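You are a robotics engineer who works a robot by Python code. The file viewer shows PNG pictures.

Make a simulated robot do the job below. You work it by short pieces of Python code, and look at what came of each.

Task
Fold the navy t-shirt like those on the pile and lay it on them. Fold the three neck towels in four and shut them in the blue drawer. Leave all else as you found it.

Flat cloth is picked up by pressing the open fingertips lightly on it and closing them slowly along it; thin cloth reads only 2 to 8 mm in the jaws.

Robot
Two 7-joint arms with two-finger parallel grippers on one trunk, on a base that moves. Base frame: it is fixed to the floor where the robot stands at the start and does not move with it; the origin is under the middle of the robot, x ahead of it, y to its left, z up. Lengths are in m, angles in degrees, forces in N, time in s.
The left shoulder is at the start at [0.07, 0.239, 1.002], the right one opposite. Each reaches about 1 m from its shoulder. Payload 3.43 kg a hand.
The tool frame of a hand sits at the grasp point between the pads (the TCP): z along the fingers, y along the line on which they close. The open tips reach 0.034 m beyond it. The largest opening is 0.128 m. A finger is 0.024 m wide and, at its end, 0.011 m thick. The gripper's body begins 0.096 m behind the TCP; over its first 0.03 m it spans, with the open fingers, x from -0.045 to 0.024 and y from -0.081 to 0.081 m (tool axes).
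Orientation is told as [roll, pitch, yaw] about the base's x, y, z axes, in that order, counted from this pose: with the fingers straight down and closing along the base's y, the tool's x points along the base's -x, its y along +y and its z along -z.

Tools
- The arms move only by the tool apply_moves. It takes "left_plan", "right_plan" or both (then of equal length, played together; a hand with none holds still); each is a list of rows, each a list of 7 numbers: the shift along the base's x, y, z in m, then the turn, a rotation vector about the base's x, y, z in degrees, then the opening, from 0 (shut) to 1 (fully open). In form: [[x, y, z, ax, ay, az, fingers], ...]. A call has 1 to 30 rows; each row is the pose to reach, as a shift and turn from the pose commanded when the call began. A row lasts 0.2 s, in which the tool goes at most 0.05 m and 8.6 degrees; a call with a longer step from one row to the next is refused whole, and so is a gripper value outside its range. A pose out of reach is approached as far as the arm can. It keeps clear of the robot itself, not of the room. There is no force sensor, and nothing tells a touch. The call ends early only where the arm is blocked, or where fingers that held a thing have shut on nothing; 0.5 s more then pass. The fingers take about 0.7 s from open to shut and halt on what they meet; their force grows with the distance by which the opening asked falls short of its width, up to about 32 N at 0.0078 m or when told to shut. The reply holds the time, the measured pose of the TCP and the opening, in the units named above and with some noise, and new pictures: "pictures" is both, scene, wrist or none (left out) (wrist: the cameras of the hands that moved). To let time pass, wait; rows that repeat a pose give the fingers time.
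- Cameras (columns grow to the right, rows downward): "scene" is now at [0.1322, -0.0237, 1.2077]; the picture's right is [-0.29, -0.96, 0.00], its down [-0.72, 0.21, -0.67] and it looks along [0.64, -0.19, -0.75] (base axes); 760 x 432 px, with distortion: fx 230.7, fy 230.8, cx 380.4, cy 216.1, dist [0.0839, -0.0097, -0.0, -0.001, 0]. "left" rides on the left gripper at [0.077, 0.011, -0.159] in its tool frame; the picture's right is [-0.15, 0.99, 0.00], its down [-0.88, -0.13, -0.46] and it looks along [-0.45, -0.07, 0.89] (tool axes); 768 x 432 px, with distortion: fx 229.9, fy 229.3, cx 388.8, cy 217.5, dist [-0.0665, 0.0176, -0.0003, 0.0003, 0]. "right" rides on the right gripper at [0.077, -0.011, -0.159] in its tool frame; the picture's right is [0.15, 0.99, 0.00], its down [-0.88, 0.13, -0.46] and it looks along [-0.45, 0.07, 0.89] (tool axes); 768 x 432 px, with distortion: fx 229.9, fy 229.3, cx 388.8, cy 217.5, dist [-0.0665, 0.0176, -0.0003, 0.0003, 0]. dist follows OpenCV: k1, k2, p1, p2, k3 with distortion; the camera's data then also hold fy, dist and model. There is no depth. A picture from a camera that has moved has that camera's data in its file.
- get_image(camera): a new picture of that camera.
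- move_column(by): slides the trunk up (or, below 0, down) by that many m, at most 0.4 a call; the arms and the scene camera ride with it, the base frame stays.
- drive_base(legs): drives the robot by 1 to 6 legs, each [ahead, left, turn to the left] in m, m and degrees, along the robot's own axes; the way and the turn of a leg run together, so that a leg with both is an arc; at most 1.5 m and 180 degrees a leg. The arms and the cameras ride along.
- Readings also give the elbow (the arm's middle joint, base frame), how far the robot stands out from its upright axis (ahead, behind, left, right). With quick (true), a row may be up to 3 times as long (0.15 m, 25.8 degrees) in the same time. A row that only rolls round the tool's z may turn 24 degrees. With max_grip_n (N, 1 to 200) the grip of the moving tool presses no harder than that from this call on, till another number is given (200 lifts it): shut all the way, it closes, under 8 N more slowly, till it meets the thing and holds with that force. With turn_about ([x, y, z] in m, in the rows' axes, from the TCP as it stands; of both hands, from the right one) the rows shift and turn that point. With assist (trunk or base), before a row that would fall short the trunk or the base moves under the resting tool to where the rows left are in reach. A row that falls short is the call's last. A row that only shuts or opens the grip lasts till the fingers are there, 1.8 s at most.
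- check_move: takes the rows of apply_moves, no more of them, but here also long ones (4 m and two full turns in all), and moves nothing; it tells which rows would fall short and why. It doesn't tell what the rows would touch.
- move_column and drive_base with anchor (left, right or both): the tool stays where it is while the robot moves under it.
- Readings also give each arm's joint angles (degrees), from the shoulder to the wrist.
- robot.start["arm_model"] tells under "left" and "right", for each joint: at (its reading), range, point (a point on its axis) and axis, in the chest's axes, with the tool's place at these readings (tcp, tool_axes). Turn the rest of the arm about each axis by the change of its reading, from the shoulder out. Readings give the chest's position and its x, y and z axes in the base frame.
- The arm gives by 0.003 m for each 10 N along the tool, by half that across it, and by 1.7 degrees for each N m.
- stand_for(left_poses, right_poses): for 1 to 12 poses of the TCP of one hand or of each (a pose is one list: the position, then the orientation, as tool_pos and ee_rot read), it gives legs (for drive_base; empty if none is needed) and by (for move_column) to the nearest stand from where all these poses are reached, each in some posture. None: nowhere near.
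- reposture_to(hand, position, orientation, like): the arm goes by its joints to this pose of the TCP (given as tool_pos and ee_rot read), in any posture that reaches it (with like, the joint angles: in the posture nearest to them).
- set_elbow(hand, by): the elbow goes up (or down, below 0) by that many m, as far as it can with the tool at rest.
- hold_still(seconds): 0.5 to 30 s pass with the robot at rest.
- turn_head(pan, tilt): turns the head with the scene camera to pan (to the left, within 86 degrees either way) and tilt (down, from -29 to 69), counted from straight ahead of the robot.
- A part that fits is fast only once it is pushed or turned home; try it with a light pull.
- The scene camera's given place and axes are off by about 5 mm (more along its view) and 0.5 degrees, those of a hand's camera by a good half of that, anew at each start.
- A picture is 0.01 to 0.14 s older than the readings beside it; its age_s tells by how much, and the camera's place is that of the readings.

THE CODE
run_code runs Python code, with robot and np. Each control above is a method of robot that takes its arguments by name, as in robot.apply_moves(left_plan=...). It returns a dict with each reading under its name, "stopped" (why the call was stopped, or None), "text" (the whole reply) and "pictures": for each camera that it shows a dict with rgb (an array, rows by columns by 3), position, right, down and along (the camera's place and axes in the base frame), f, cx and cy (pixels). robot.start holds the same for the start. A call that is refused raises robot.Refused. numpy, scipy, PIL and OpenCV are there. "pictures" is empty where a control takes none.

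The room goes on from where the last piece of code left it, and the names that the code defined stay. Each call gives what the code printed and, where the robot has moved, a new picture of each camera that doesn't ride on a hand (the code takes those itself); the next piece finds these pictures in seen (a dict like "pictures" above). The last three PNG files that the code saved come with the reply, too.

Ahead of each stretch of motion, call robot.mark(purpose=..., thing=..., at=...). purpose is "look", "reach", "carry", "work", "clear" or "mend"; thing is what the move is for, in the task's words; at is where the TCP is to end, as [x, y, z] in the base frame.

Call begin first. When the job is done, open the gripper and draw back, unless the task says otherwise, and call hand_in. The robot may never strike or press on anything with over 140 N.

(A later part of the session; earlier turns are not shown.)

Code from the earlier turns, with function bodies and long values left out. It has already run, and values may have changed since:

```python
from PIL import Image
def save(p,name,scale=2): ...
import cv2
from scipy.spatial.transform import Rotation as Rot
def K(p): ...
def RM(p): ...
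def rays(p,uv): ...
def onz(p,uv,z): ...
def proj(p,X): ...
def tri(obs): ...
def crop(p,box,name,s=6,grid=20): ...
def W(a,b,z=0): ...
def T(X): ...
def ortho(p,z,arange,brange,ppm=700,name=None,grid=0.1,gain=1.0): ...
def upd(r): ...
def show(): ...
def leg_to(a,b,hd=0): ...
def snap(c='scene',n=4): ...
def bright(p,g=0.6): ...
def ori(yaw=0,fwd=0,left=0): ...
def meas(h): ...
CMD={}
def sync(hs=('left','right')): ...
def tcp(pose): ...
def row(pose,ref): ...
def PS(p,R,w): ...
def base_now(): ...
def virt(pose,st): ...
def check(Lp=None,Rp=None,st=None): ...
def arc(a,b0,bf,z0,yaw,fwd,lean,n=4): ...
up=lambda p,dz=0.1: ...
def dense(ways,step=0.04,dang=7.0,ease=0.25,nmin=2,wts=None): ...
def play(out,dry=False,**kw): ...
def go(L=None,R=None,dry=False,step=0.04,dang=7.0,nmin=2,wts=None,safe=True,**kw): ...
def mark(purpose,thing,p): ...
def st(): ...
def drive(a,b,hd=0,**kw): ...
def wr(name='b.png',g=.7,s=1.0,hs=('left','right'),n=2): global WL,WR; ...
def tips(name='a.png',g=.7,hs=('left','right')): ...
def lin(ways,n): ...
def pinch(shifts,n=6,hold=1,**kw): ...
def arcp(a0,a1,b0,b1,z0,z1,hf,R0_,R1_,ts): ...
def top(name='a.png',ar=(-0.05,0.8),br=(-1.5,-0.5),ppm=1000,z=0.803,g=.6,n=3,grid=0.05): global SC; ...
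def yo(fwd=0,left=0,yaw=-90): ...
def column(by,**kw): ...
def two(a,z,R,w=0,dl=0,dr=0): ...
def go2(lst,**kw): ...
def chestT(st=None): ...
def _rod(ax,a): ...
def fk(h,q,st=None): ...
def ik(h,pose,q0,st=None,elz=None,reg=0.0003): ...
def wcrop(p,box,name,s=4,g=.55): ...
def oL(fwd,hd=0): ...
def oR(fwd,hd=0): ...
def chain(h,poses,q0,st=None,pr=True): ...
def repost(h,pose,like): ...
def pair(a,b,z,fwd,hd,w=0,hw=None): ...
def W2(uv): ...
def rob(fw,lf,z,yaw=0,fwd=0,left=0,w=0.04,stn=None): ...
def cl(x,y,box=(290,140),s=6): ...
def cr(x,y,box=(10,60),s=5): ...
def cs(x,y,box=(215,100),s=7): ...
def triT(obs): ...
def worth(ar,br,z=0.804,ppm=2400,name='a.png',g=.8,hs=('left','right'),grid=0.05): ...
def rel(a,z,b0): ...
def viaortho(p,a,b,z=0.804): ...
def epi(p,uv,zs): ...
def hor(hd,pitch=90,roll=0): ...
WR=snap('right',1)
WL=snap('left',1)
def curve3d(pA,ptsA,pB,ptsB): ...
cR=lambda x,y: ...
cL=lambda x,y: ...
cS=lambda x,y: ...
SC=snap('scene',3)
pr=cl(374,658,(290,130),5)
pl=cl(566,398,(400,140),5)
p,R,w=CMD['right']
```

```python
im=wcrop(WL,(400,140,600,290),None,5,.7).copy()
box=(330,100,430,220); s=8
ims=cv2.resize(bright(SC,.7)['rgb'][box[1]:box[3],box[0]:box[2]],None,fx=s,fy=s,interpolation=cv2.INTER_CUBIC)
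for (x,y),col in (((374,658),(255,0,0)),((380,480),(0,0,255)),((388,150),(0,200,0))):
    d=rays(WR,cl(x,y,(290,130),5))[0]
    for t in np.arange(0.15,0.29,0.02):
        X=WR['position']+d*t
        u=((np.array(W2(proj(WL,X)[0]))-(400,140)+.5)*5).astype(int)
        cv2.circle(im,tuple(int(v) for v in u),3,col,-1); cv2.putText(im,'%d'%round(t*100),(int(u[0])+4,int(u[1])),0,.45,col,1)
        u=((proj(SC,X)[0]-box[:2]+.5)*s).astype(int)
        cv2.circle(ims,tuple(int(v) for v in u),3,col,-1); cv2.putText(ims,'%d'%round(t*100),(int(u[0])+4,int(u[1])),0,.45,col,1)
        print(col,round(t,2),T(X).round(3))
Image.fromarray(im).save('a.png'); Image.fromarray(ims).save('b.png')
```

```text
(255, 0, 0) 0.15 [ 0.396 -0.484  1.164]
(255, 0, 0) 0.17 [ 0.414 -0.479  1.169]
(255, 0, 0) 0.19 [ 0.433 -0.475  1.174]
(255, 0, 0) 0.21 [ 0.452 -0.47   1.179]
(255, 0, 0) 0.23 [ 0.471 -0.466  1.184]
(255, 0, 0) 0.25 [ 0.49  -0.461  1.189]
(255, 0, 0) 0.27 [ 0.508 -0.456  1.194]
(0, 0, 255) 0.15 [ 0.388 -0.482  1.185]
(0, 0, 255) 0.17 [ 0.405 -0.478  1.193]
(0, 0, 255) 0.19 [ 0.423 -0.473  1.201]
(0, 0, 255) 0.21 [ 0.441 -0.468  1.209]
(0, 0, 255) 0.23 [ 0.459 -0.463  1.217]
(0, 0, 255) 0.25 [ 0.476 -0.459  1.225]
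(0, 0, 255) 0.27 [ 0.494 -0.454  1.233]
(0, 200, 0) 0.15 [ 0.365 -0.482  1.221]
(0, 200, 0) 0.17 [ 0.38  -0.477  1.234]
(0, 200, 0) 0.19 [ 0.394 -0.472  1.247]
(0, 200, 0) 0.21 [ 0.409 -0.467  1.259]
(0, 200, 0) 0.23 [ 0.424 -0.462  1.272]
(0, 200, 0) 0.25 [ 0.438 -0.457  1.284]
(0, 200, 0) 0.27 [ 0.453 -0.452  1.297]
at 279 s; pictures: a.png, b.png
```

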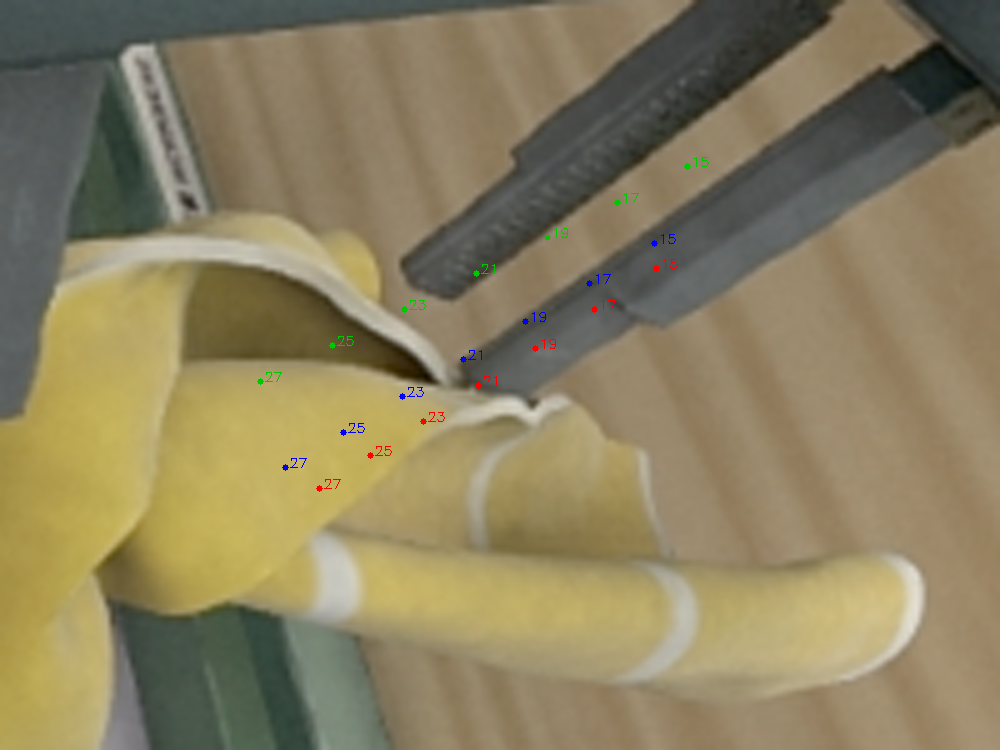

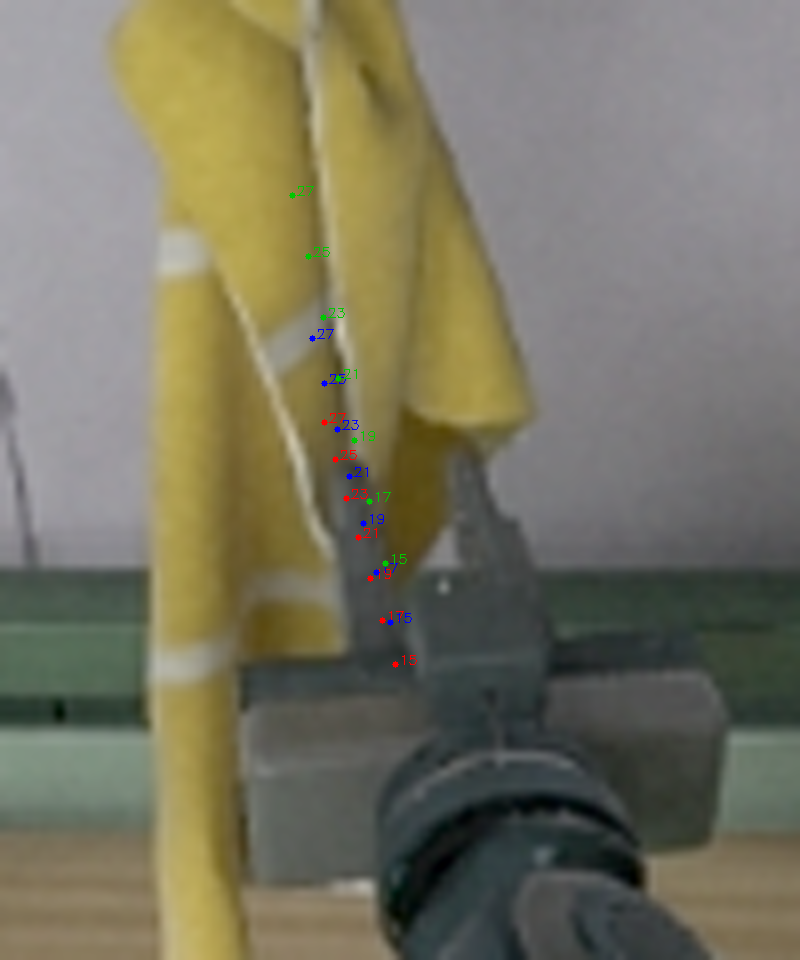

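```python
Rh=CMD['right'][1]
g=PS([0.467,-0.473,1.197],Rh,0.026)
mark('reach','yellow neck towel',g)
go(R=[g],step=0.012)
wr(); wcrop(WR,(290,130,470,310),'a.png',5,.7); wcrop(WL,(400,140,600,290),'b.png',5,.7)
```

```text
at 282 s; pictures: scene, a.png, b.png
```

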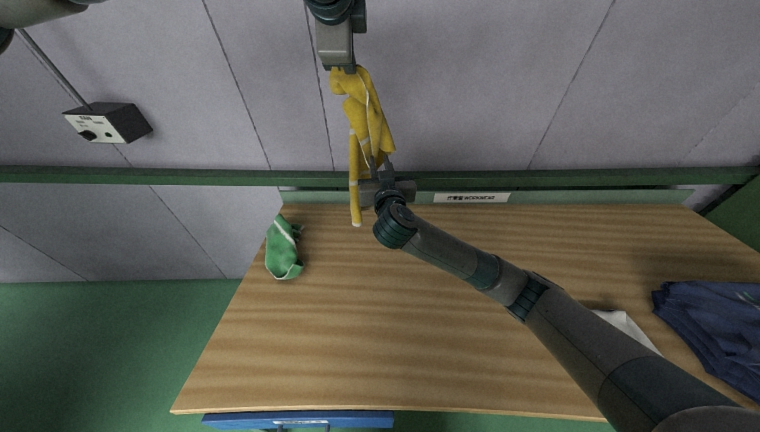

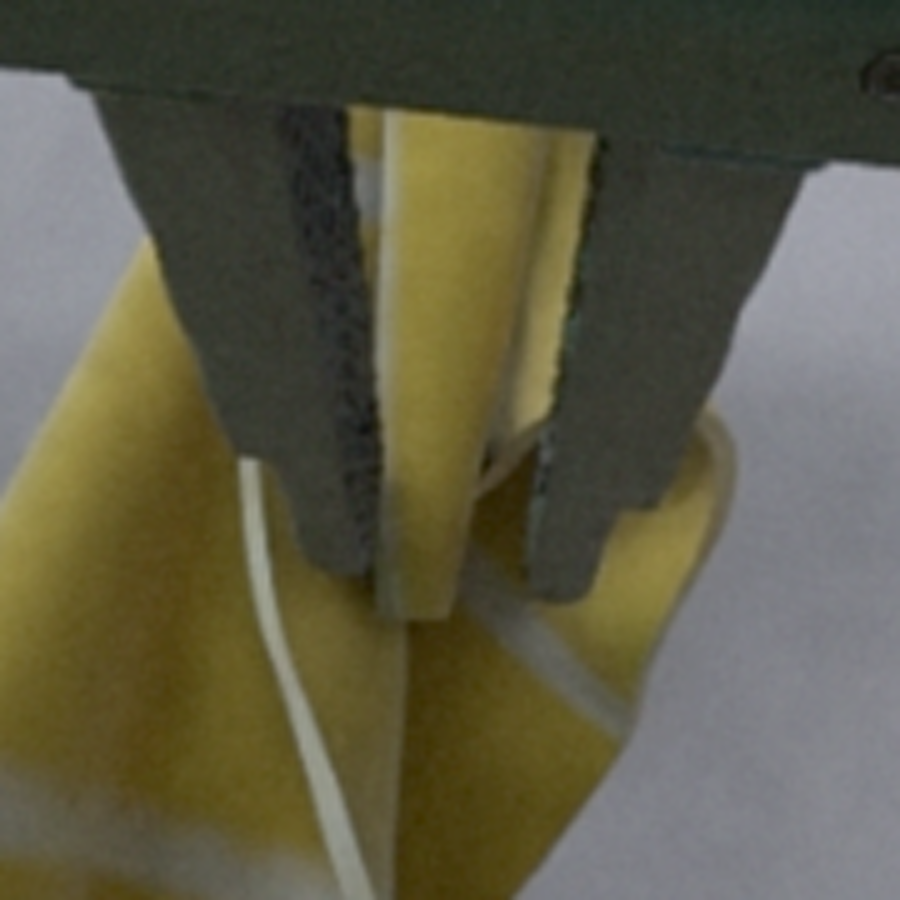

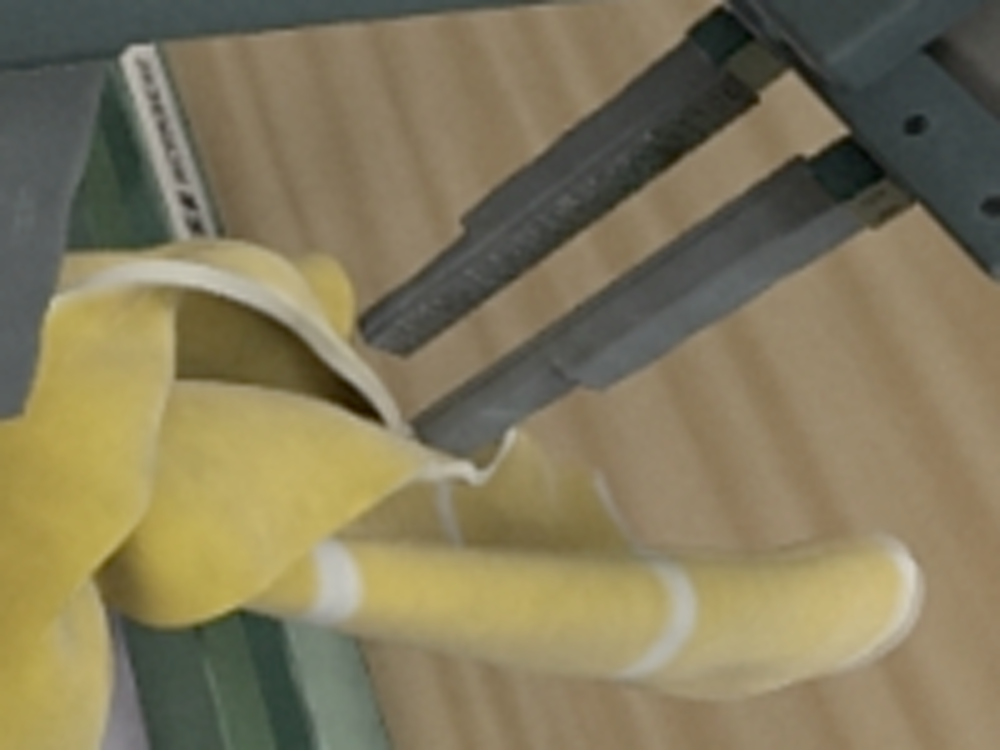

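```python
wr(n=4); SC=snap('scene',4)
wcrop(WR,(290,130,470,310),'a.png',6,.6)
def epi(pA,ptsA,name,boxL=(400,140,600,290),sL=6,boxS=(330,60,430,200),sS=8,ts_=np.arange(0.17,0.31,0.02)):
    im=wcrop(WL,boxL,None,sL,.7).copy()
    ims=cv2.resize(bright(SC,.7)['rgb'][boxS[1]:boxS[3],boxS[0]:boxS[2]],None,fx=sS,fy=sS,interpolation=cv2.INTER_CUBIC)
    cols=[(255,0,0),(0,0,255),(0,160,0),(255,0,255),(0,200,200),(0,0,0)]
    for uv,col in zip(ptsA,cols):
        d=rays(pA,uv)[0]
        for t in ts_:
            X=pA['position']+d*t
            u=((np.array(W2(proj(WL,X)[0]))-boxL[:2]+.5)*sL).astype(int)
            cv2.circle(im,tuple(int(v) for v in u),2,col,-1); cv2.putText(im,'%d'%round(t*100),(int(u[0])+4,int(u[1])),0,.4,col,1)
            u=((proj(SC,X)[0]-boxS[:2]+.5)*sS).astype(int)
            cv2.circle(ims,tuple(int(v) for v in u),2,col,-1); cv2.putText(ims,'%d'%round(t*100),(int(u[0])+4,int(u[1])),0,.4,col,1)
        print(col,[T(pA['position']+d*t).round(3).tolist() for t in (0.21,0.23,0.25)])
    Image.fromarray(im).save('b.png'); Image.fromarray(ims).save('c.png')
epi(WR,[cl(x,y,(290,130),5) for x,y in ((385,618),(450,618),(383,480),(250,470),(360,880),(700,405))],'b.png')
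```

```text
(255, 0, 0) [[0.473, -0.465, 1.18], [0.492, -0.46, 1.186], [0.51, -0.456, 1.191]]
(0, 0, 255) [[0.475, -0.476, 1.182], [0.494, -0.473, 1.188], [0.513, -0.469, 1.193]]
(0, 160, 0) [[0.464, -0.462, 1.203], [0.482, -0.457, 1.211], [0.499, -0.453, 1.219]]
(255, 0, 255) [[0.458, -0.439, 1.2], [0.475, -0.432, 1.208], [0.492, -0.425, 1.215]]
(0, 200, 200) [[0.482, -0.466, 1.136], [0.501, -0.462, 1.137], [0.521, -0.458, 1.139]]
(0, 0, 0) [[0.461, -0.518, 1.221], [0.479, -0.518, 1.231], [0.496, -0.519, 1.24]]
at 282 s; pictures: a.png, b.png, c.png
```

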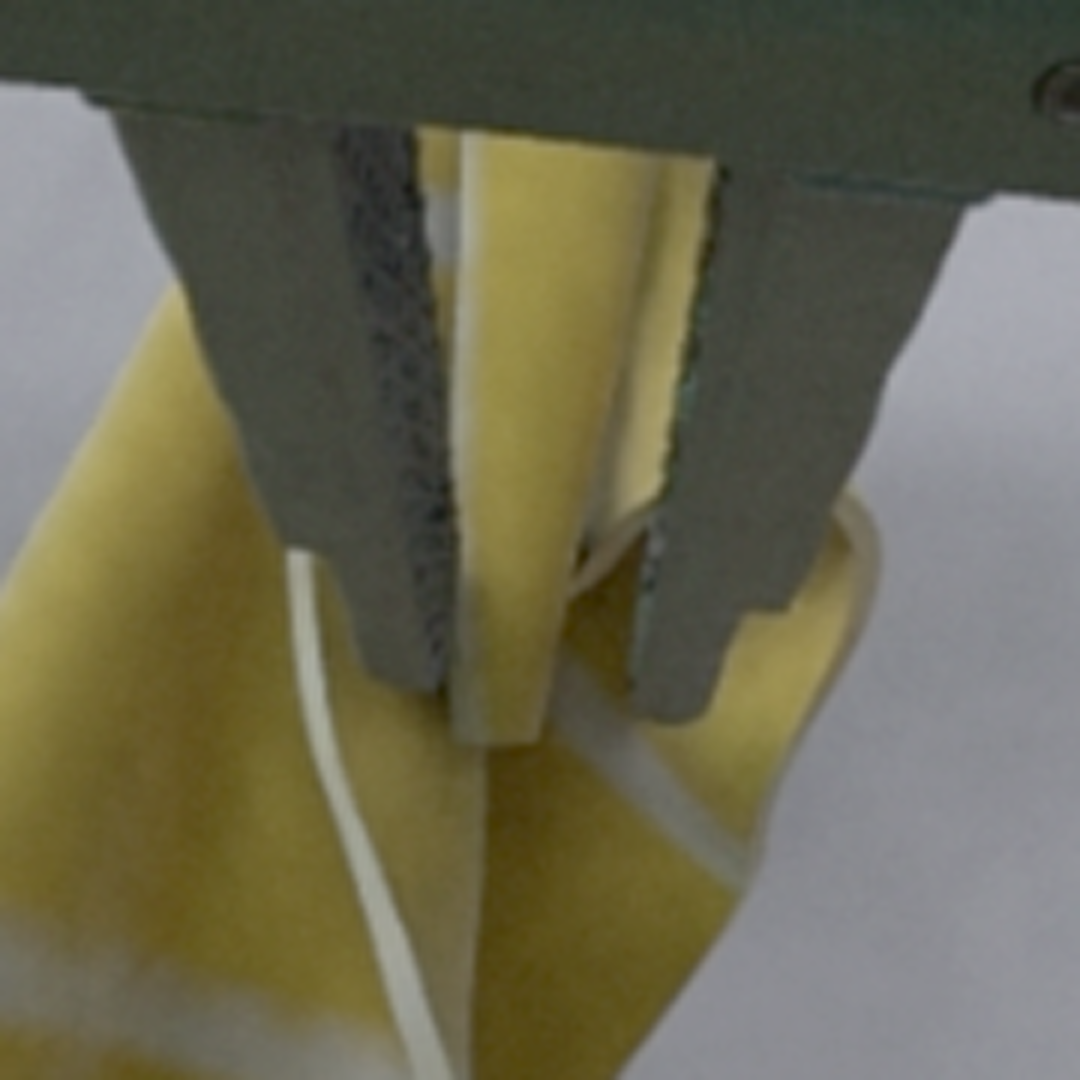

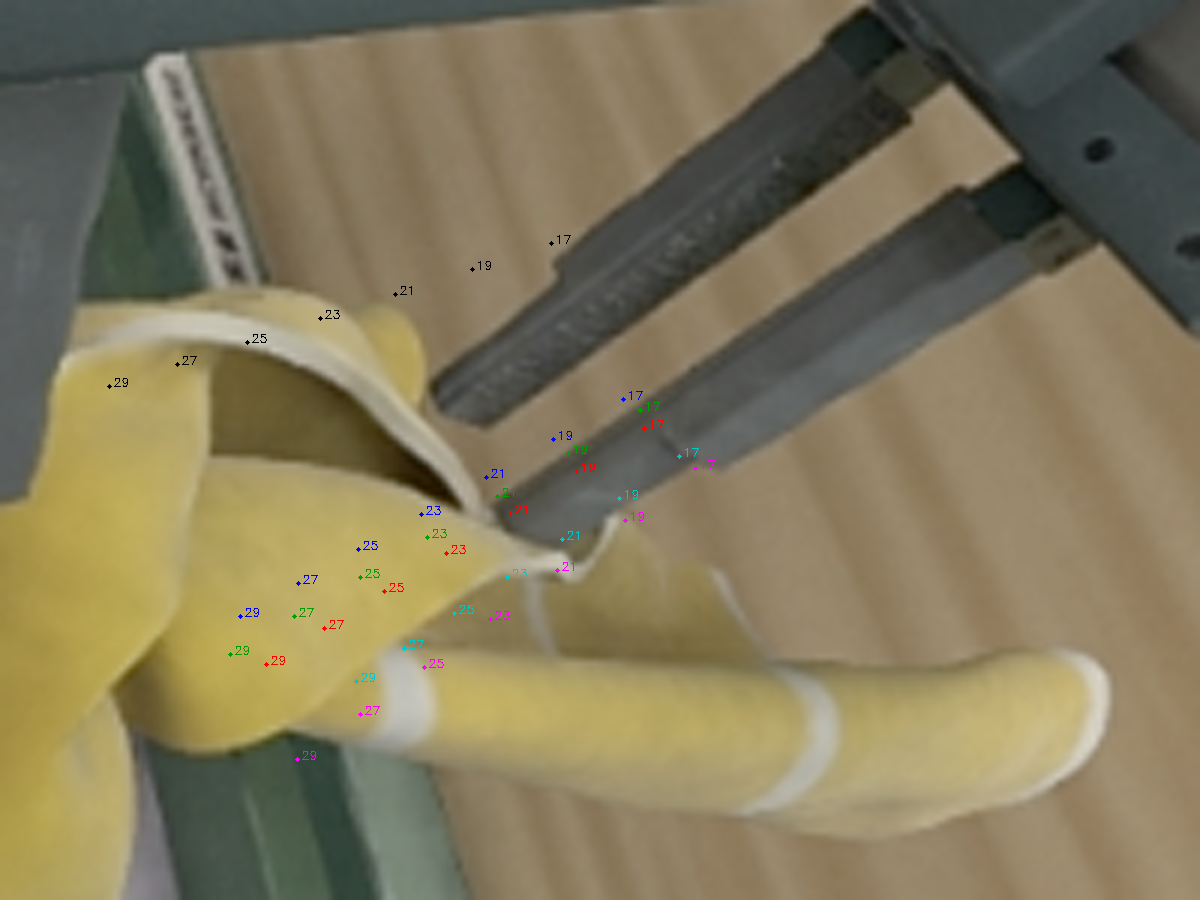

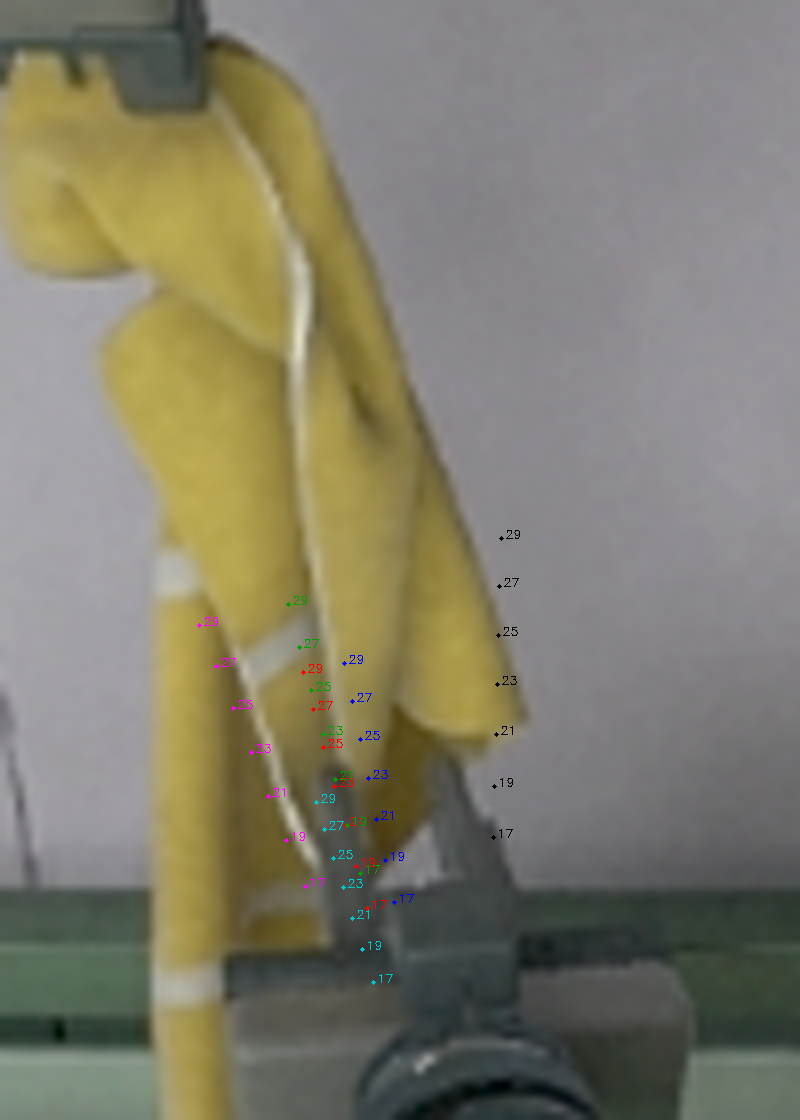

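```python
g1=PS([0.469,-0.470,1.195],Rh,0.036); g=PS([0.484,-0.466,1.195],Rh,0.036)
mark('reach','yellow neck towel',g)
go(R=[g1,g],step=0.008)
wr(n=3); wcrop(WR,(290,130,470,310),'a.png',5,.7); wcrop(WL,(400,140,600,290),'b.png',5,.7)
```

```text
at 286 s; pictures: scene, a.png, b.png
```

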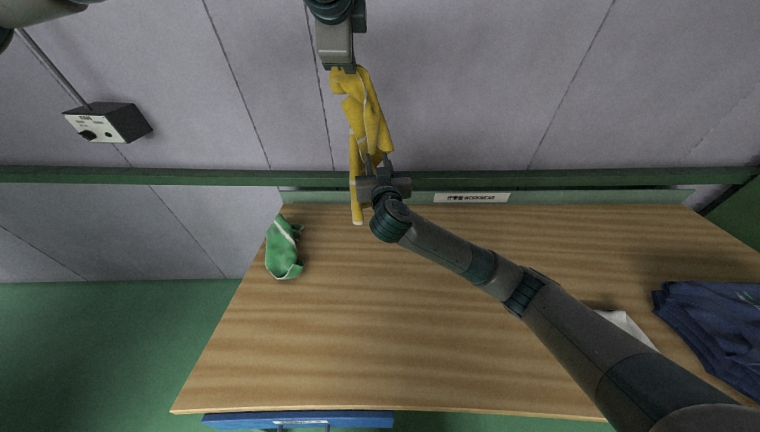

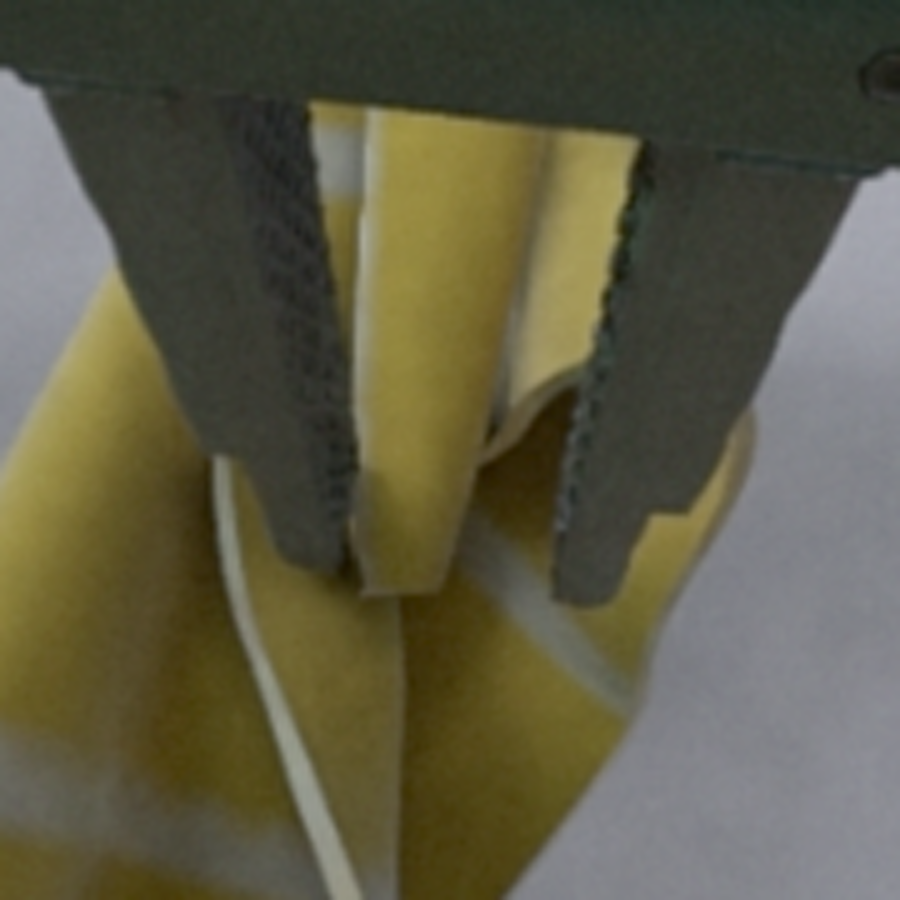

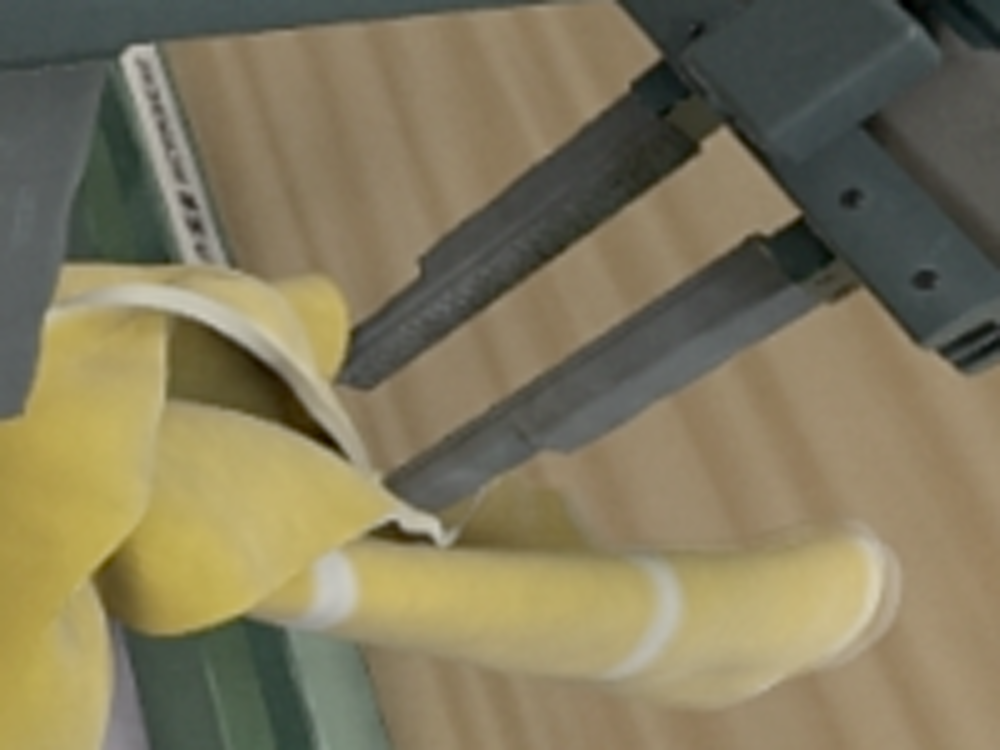

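```python
st()
for (la,lb,lh,lf,rh) in ((0.46,-0.44,40,50,-12),(0.47,-0.42,45,50,-8),(0.46,-0.46,35,55,-15),(0.48,-0.40,55,50,0),(0.48,-0.40,60,55,0)):
    Lp=PS([la,lb,1.41],oL(lf,lh),0)
    off=Rot.from_euler('z',lh,degrees=True).apply([-0.015,-0.047,0])
    e=np.array([la,lb,1.197])+off
    Rr=hor(rh,90,0); d=Rr.apply([0,0,1])
    Rp=PS(e-0.05*d,Rr,0.03); Rp2=PS(e+0.02*d,Rr,0.03)
    out=dense({'left':[CMD['left'],Lp,Lp],'right':[CMD['right'],Rp,Rp2]},0.04,7)
    print(lh,rh,check(out['left'],out['right'])['text'][:300])
    try: print(ik('left',Lp), ik('right',Rp))
    except Exception as ex: print(ex)
```

```text
left tip [ 0.4598 -0.4183  1.4102] cmd-meas mm [ 0.2 -1.7 -0.2] dir [ 0.82 -0.   -0.57] w 0.0027 j [121.5, 25.3, -90.3, 102.6, 66.6, -84.2, -11.7]
right tip [ 0.4836 -0.4666  1.195 ] cmd-meas mm [0.4 0.6 0. ] dir [ 0.99  0.14 -0.  ] w 0.0357 j [51.0, 13.1, -60.0, 113.2, -24.0, -75.9, 60.0]
base [-0.269 -0.495  0.5    1.303] t 283.1 stopped None
40 -12 every row is in reach
ik() missing 1 required positional argument: 'q0'
45 -8 every row is in reach
ik() missing 1 required positional argument: 'q0'
35 -15 every row is in reach
ik() missing 1 required positional argument: 'q0'
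55 0 every row is in reach
ik() missing 1 required positional argument: 'q0'
60 0 every row is in reach
ik() missing 1 required positional argument: 'q0'
at 286 s; pictures: scene
```

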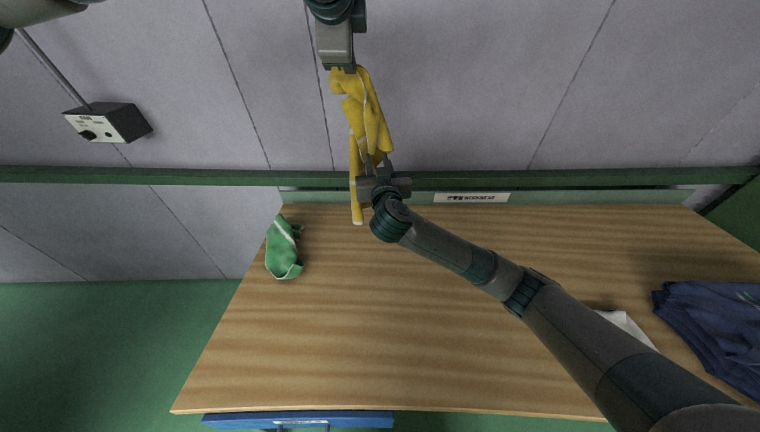

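```python
Lp=PS([0.46,-0.42,1.41],oL(52,45),0)
Rr=hor(-8,90,0)
Rp=PS([0.428,-0.466,1.195],Rr,0.03)
mark('mend','yellow neck towel',Rp)
go(L=[Lp],R=[Rp],dang=6)
time_=robot.hold_still(seconds=1.0)
wr(n=3); SC=snap('scene',3); wcrop(WR,(290,130,470,310),'a.png',5,.7); wcrop(WL,(380,110,600,300),'b.png',5,.7)
crop(bright(SC,.7),(310,40,430,200),'c.png',6,0)
```

```text
at 291 s; pictures: scene, a.png, b.png, c.png
```

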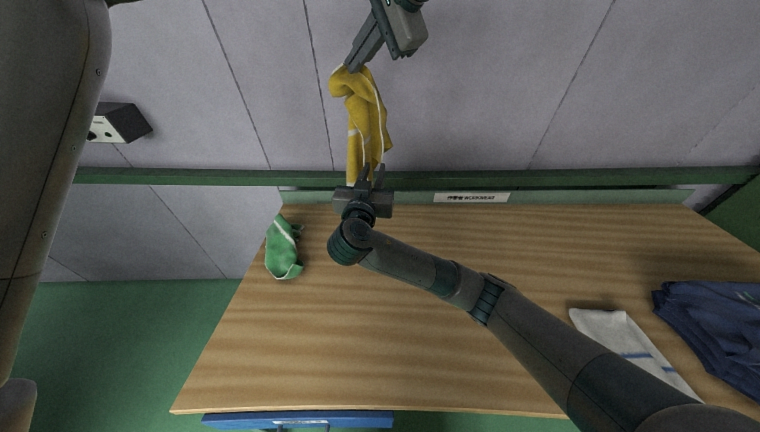

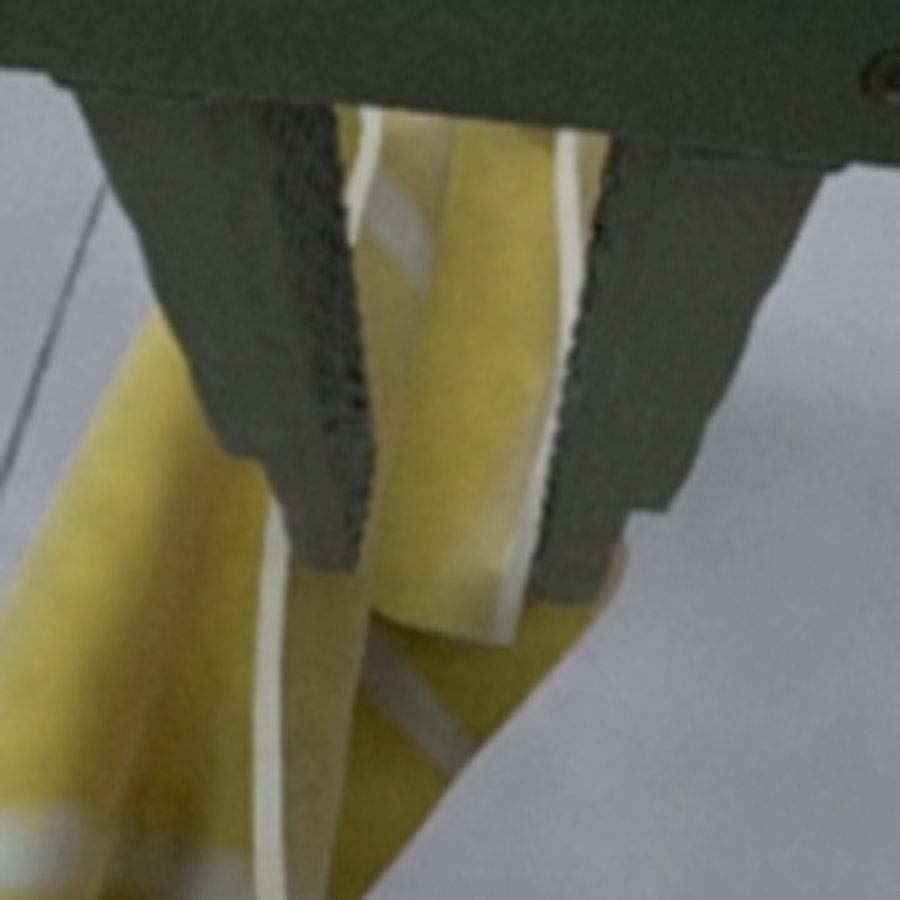

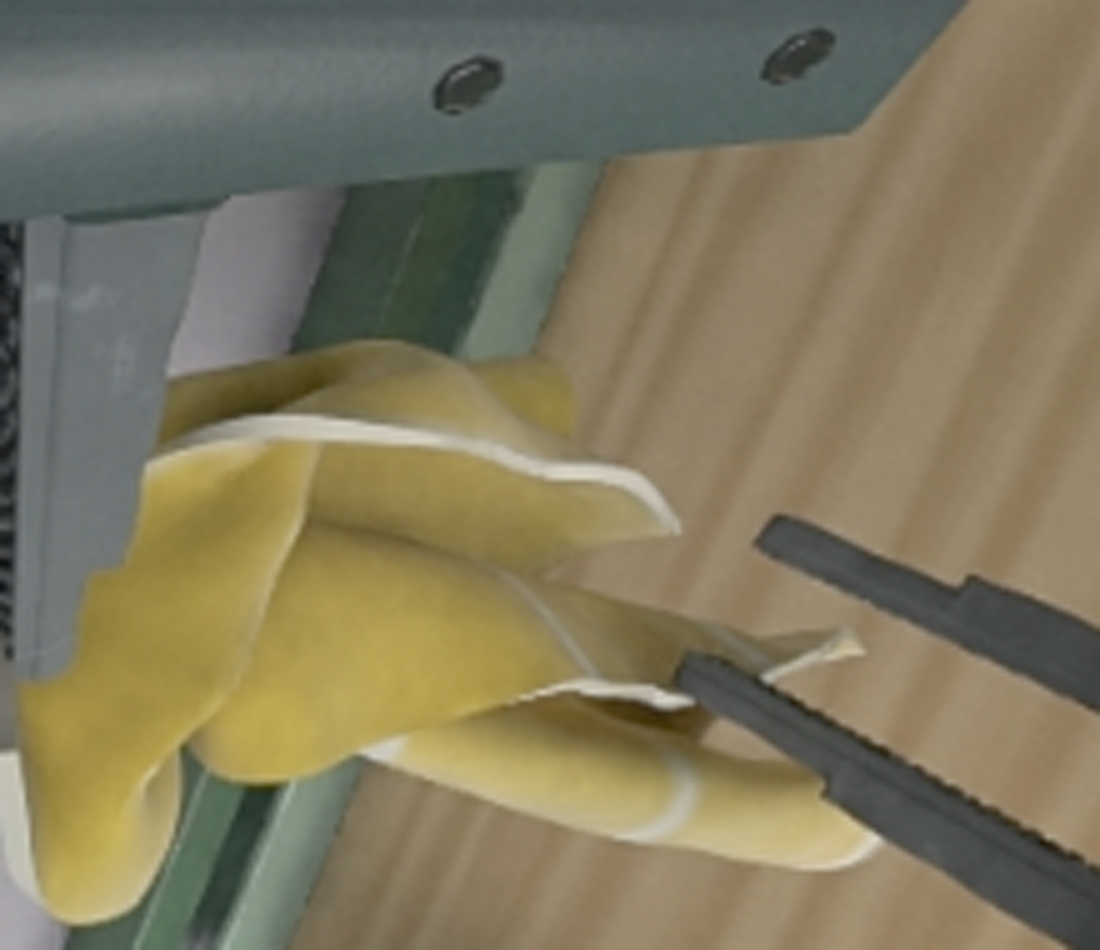

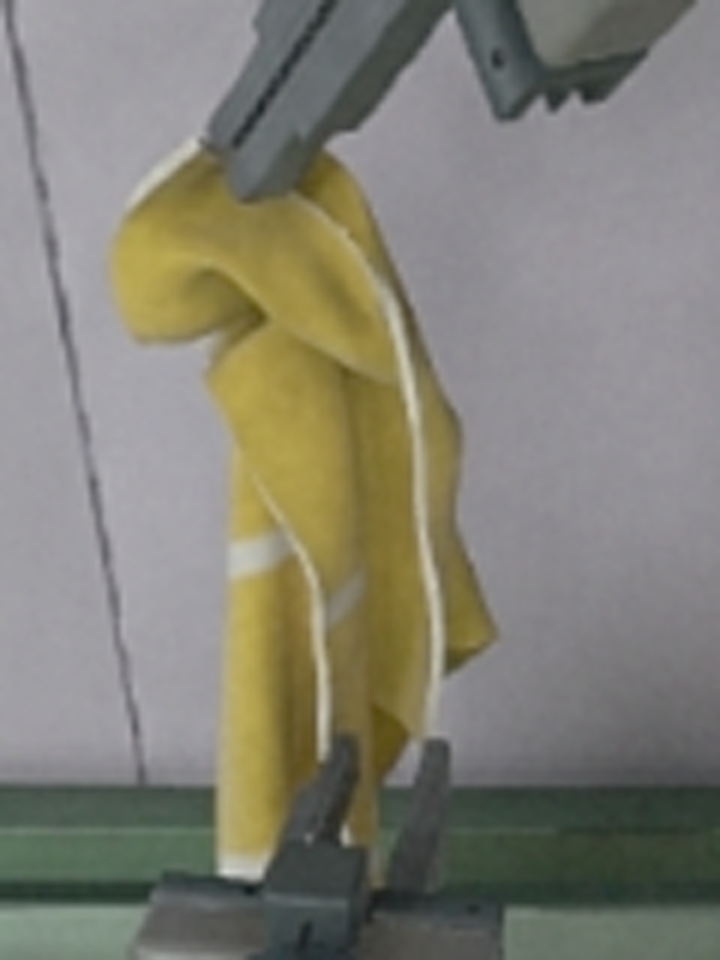

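```python
cR=lambda x,y: cl(x,y,(290,130),5); cL=lambda x,y: cl(x,y,(380,110),5)
print(triT([(WR,cR(505,643)),(WL,cL(678,532))]))
eL=[cL(*q) for q in ((678,532),(655,495),(620,473),(545,468),(450,440),(300,425))]
print(curve3d(WR,[cR(505,640),cR(518,580),cR(535,500),cR(555,400),cR(572,280),cR(567,140)],WL,eL).round(3))
bL=[cL(*q) for q in ((678,532),(630,540),(580,552),(540,575))]
print(curve3d(WR,[cR(480,641),cR(440,632),cR(400,620),cR(375,608)],WL,bL).round(3))
iL=[cL(*q) for q in ((470,715),(570,687),(640,693),(690,703))]
print(curve3d(WR,[cR(370,150),cR(355,220),cR(277,520),cR(267,650)],WL,iL).round(3))
```

```text
(array([ 0.4528, -0.4818,  1.182 ]), [2.6, 0.4, -0.9, 1.5])
[[ 0.481 -0.488  1.191  0.027]
 [ 0.456 -0.486  1.196  0.036]
 [ 0.461 -0.488  1.217  0.002]
 [ 0.45  -0.488  1.236  0.351]
 [ 0.439 -0.486  1.259  0.514]
 [ 0.416 -0.478  1.277  0.019]]
[[ 0.453 -0.479  1.182  0.102]
 [ 0.464 -0.472  1.185  0.015]
 [ 0.474 -0.464  1.189  0.019]
 [ 0.478 -0.459  1.192  0.034]]
[[ 0.41  -0.44   1.26   0.   ]
 [ 0.409 -0.44   1.242  0.201]
 [ 0.428 -0.436  1.189  1.462]
 [ 0.436 -0.437  1.168  4.169]]
at 291 s; pictures: none, as the robot has not moved
```

```python
Rr=hor(25,90,0)
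p1=PS([0.437,-0.488,1.198],Rr,0.026); g=PS([0.472,-0.474,1.198],Rr,0.026)
mark('reach','yellow neck towel',g)
go(R=[p1,g],step=0.015,dang=7)
wr(n=2); wcrop(WR,(290,130,470,310),'a.png',5,.7); wcrop(WL,(380,110,600,300),'b.png',5,.7)
```

```text
at 298 s; pictures: scene, a.png, b.png
```

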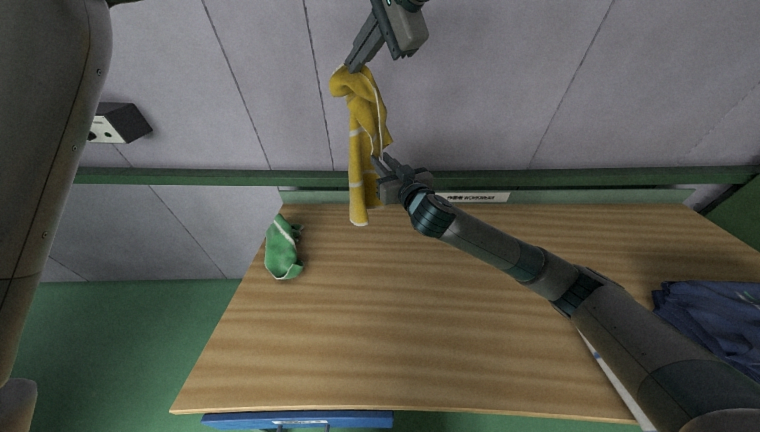

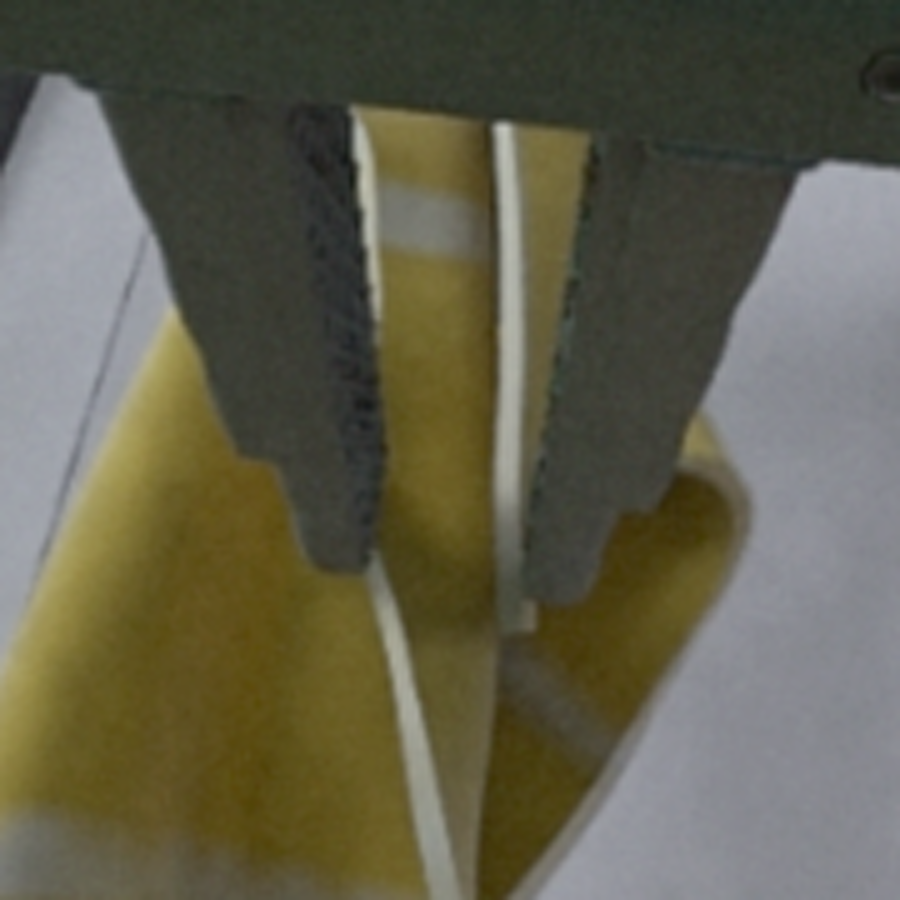

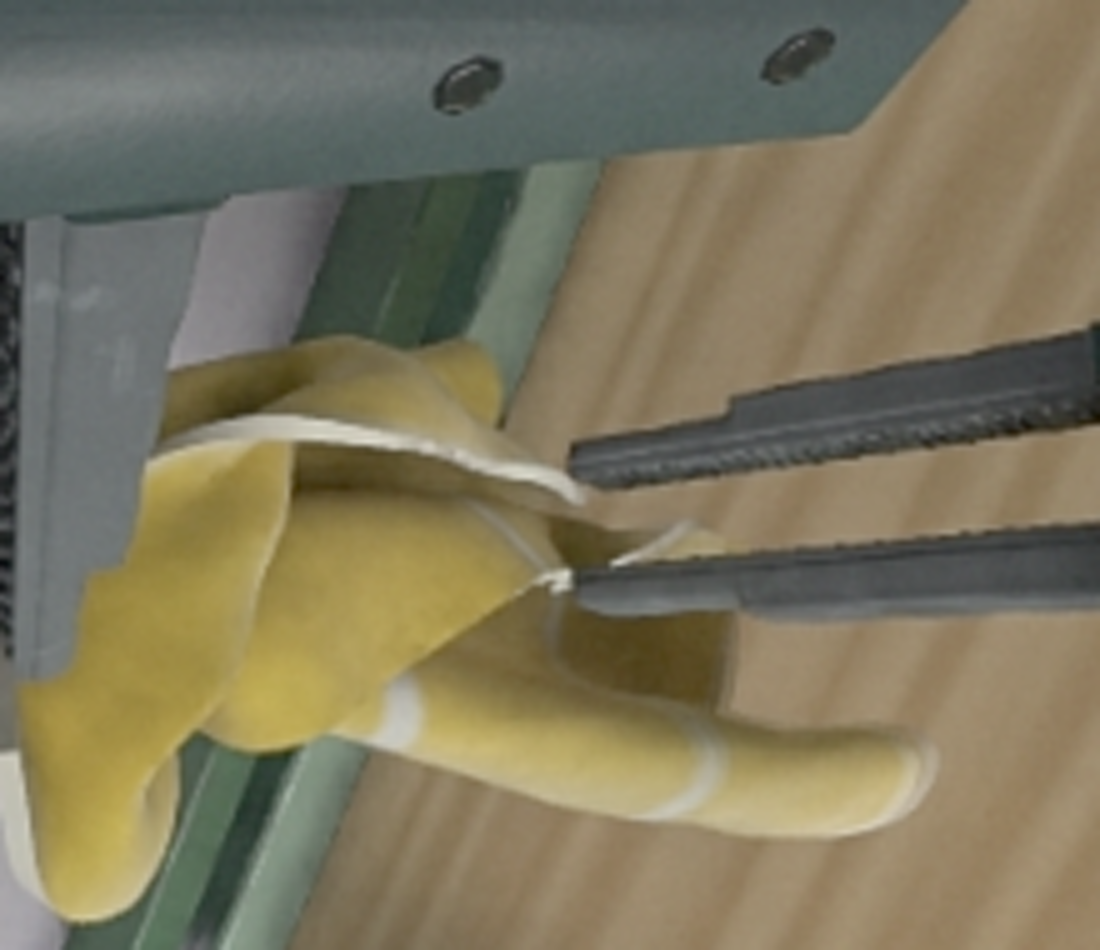

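```python
ims=[];ims2=[]
for i in range(3):
    wr(n=1); ims.append(wcrop(WR,(310,150,450,290),None,3.6,.7)); ims2.append(wcrop(WL,(420,150,560,290),None,3.6,.7))
Image.fromarray(np.vstack([np.hstack(ims),np.hstack(ims2)])).save('a.png')
SC=snap('scene',3);crop(bright(SC,.7),(310,40,430,200),'b.png',6,0)
st()
```

```text
left tip [ 0.4599 -0.4216  1.4104] cmd-meas mm [ 0.1  1.6 -0.4] dir [ 0.56  0.56 -0.61] w 0.0027 j [129.7, 0.5, -108.5, 72.5, 82.5, -103.6, 13.4]
right tip [ 0.4716 -0.4744  1.1982] cmd-meas mm [ 0.4  0.4 -0.2] dir [0.91 0.42 0.  ] w 0.0257 j [52.3, 25.0, -59.1, 118.0, -9.0, -56.9, 59.9]
base [-0.269 -0.495  0.5    1.302] t 295.2 stopped None
at 300 s; pictures: a.png, b.png
```

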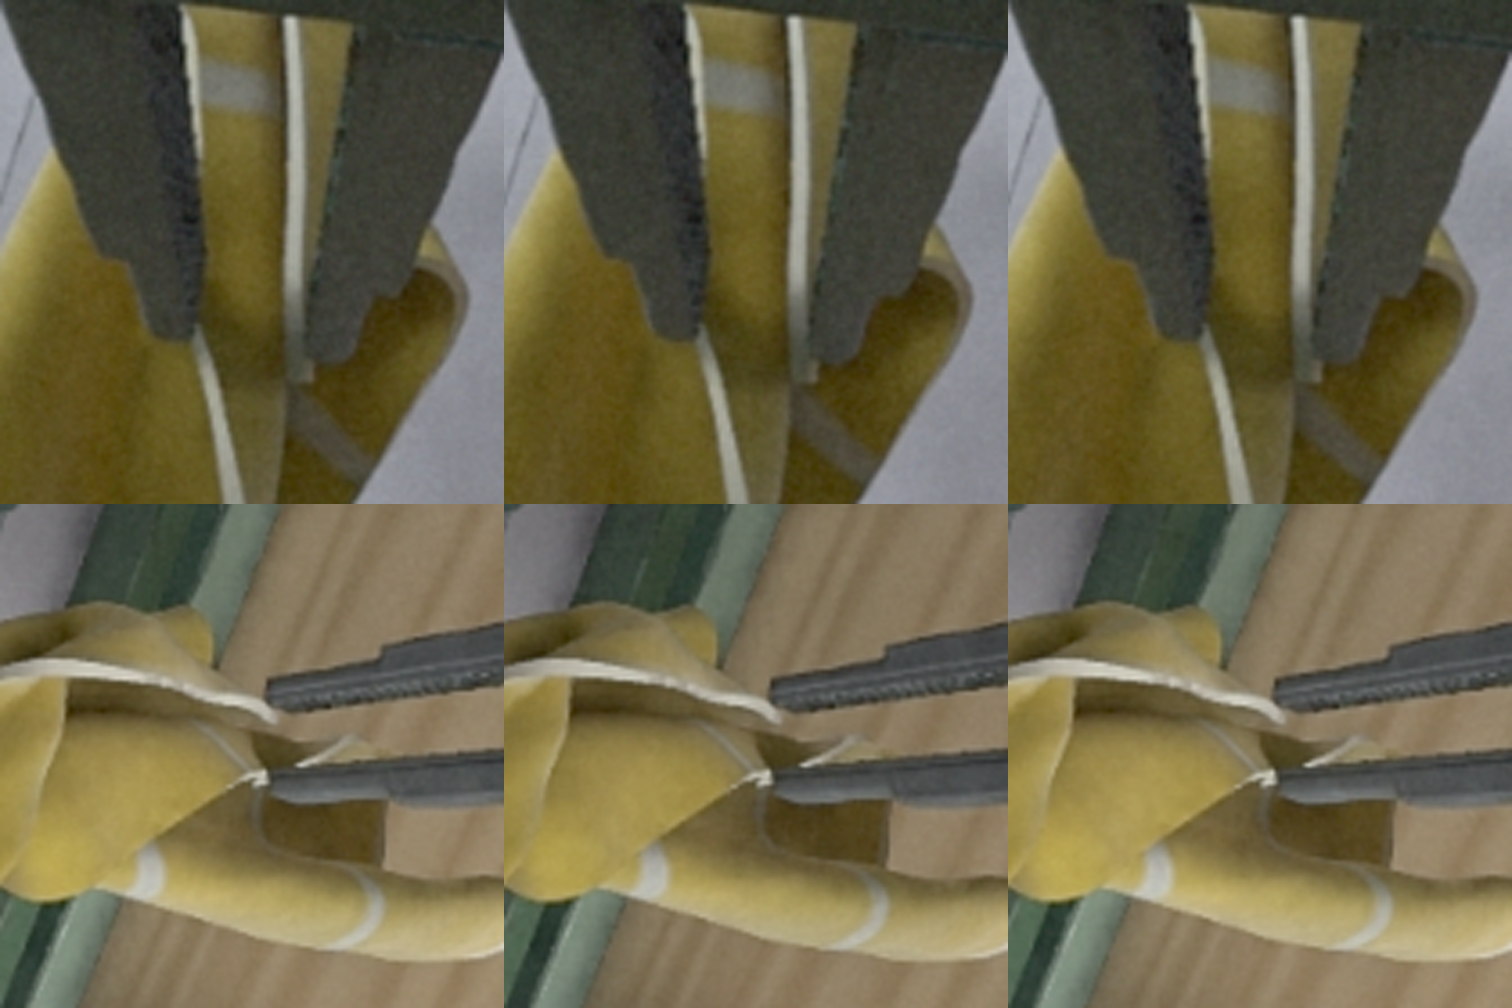

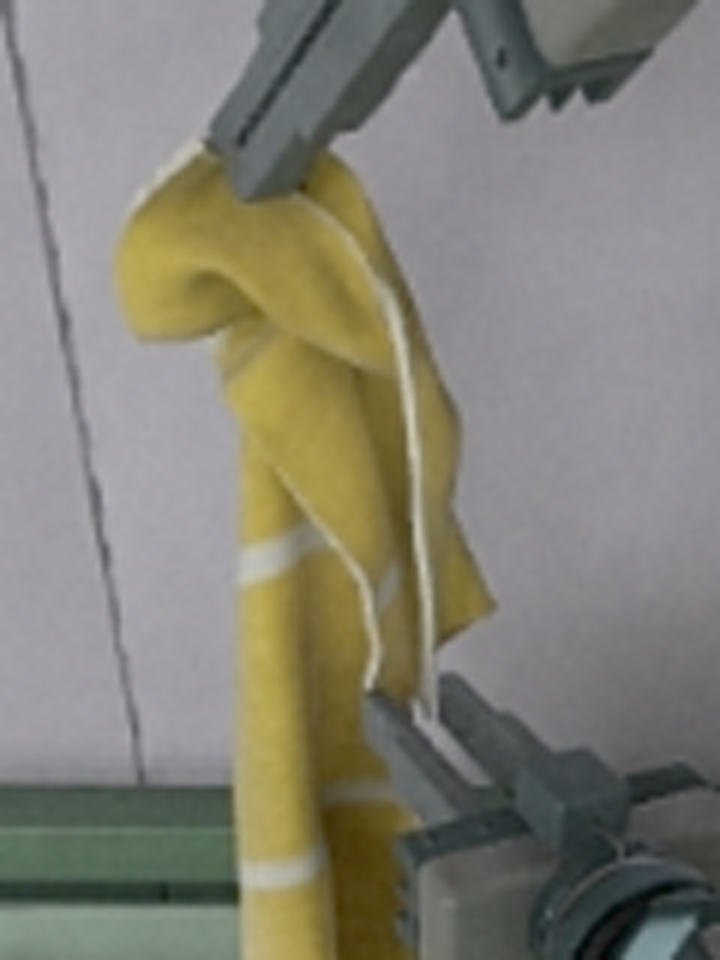

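```python
p1=PS([0.412,-0.508,1.198],Rr,0.026)
mark('mend','yellow neck towel',p1)
go(R=[p1],step=0.018)
robot.hold_still(seconds=1.5)
wr(n=1); SC=snap('scene',3); wcrop(WR,(290,130,470,310),'a.png',5,.7); wcrop(WL,(380,110,600,300),'b.png',5,.7)
crop(bright(SC,.7),(310,40,430,200),'c.png',6,0)
```

```text
at 306 s; pictures: scene, a.png, b.png, c.png
```

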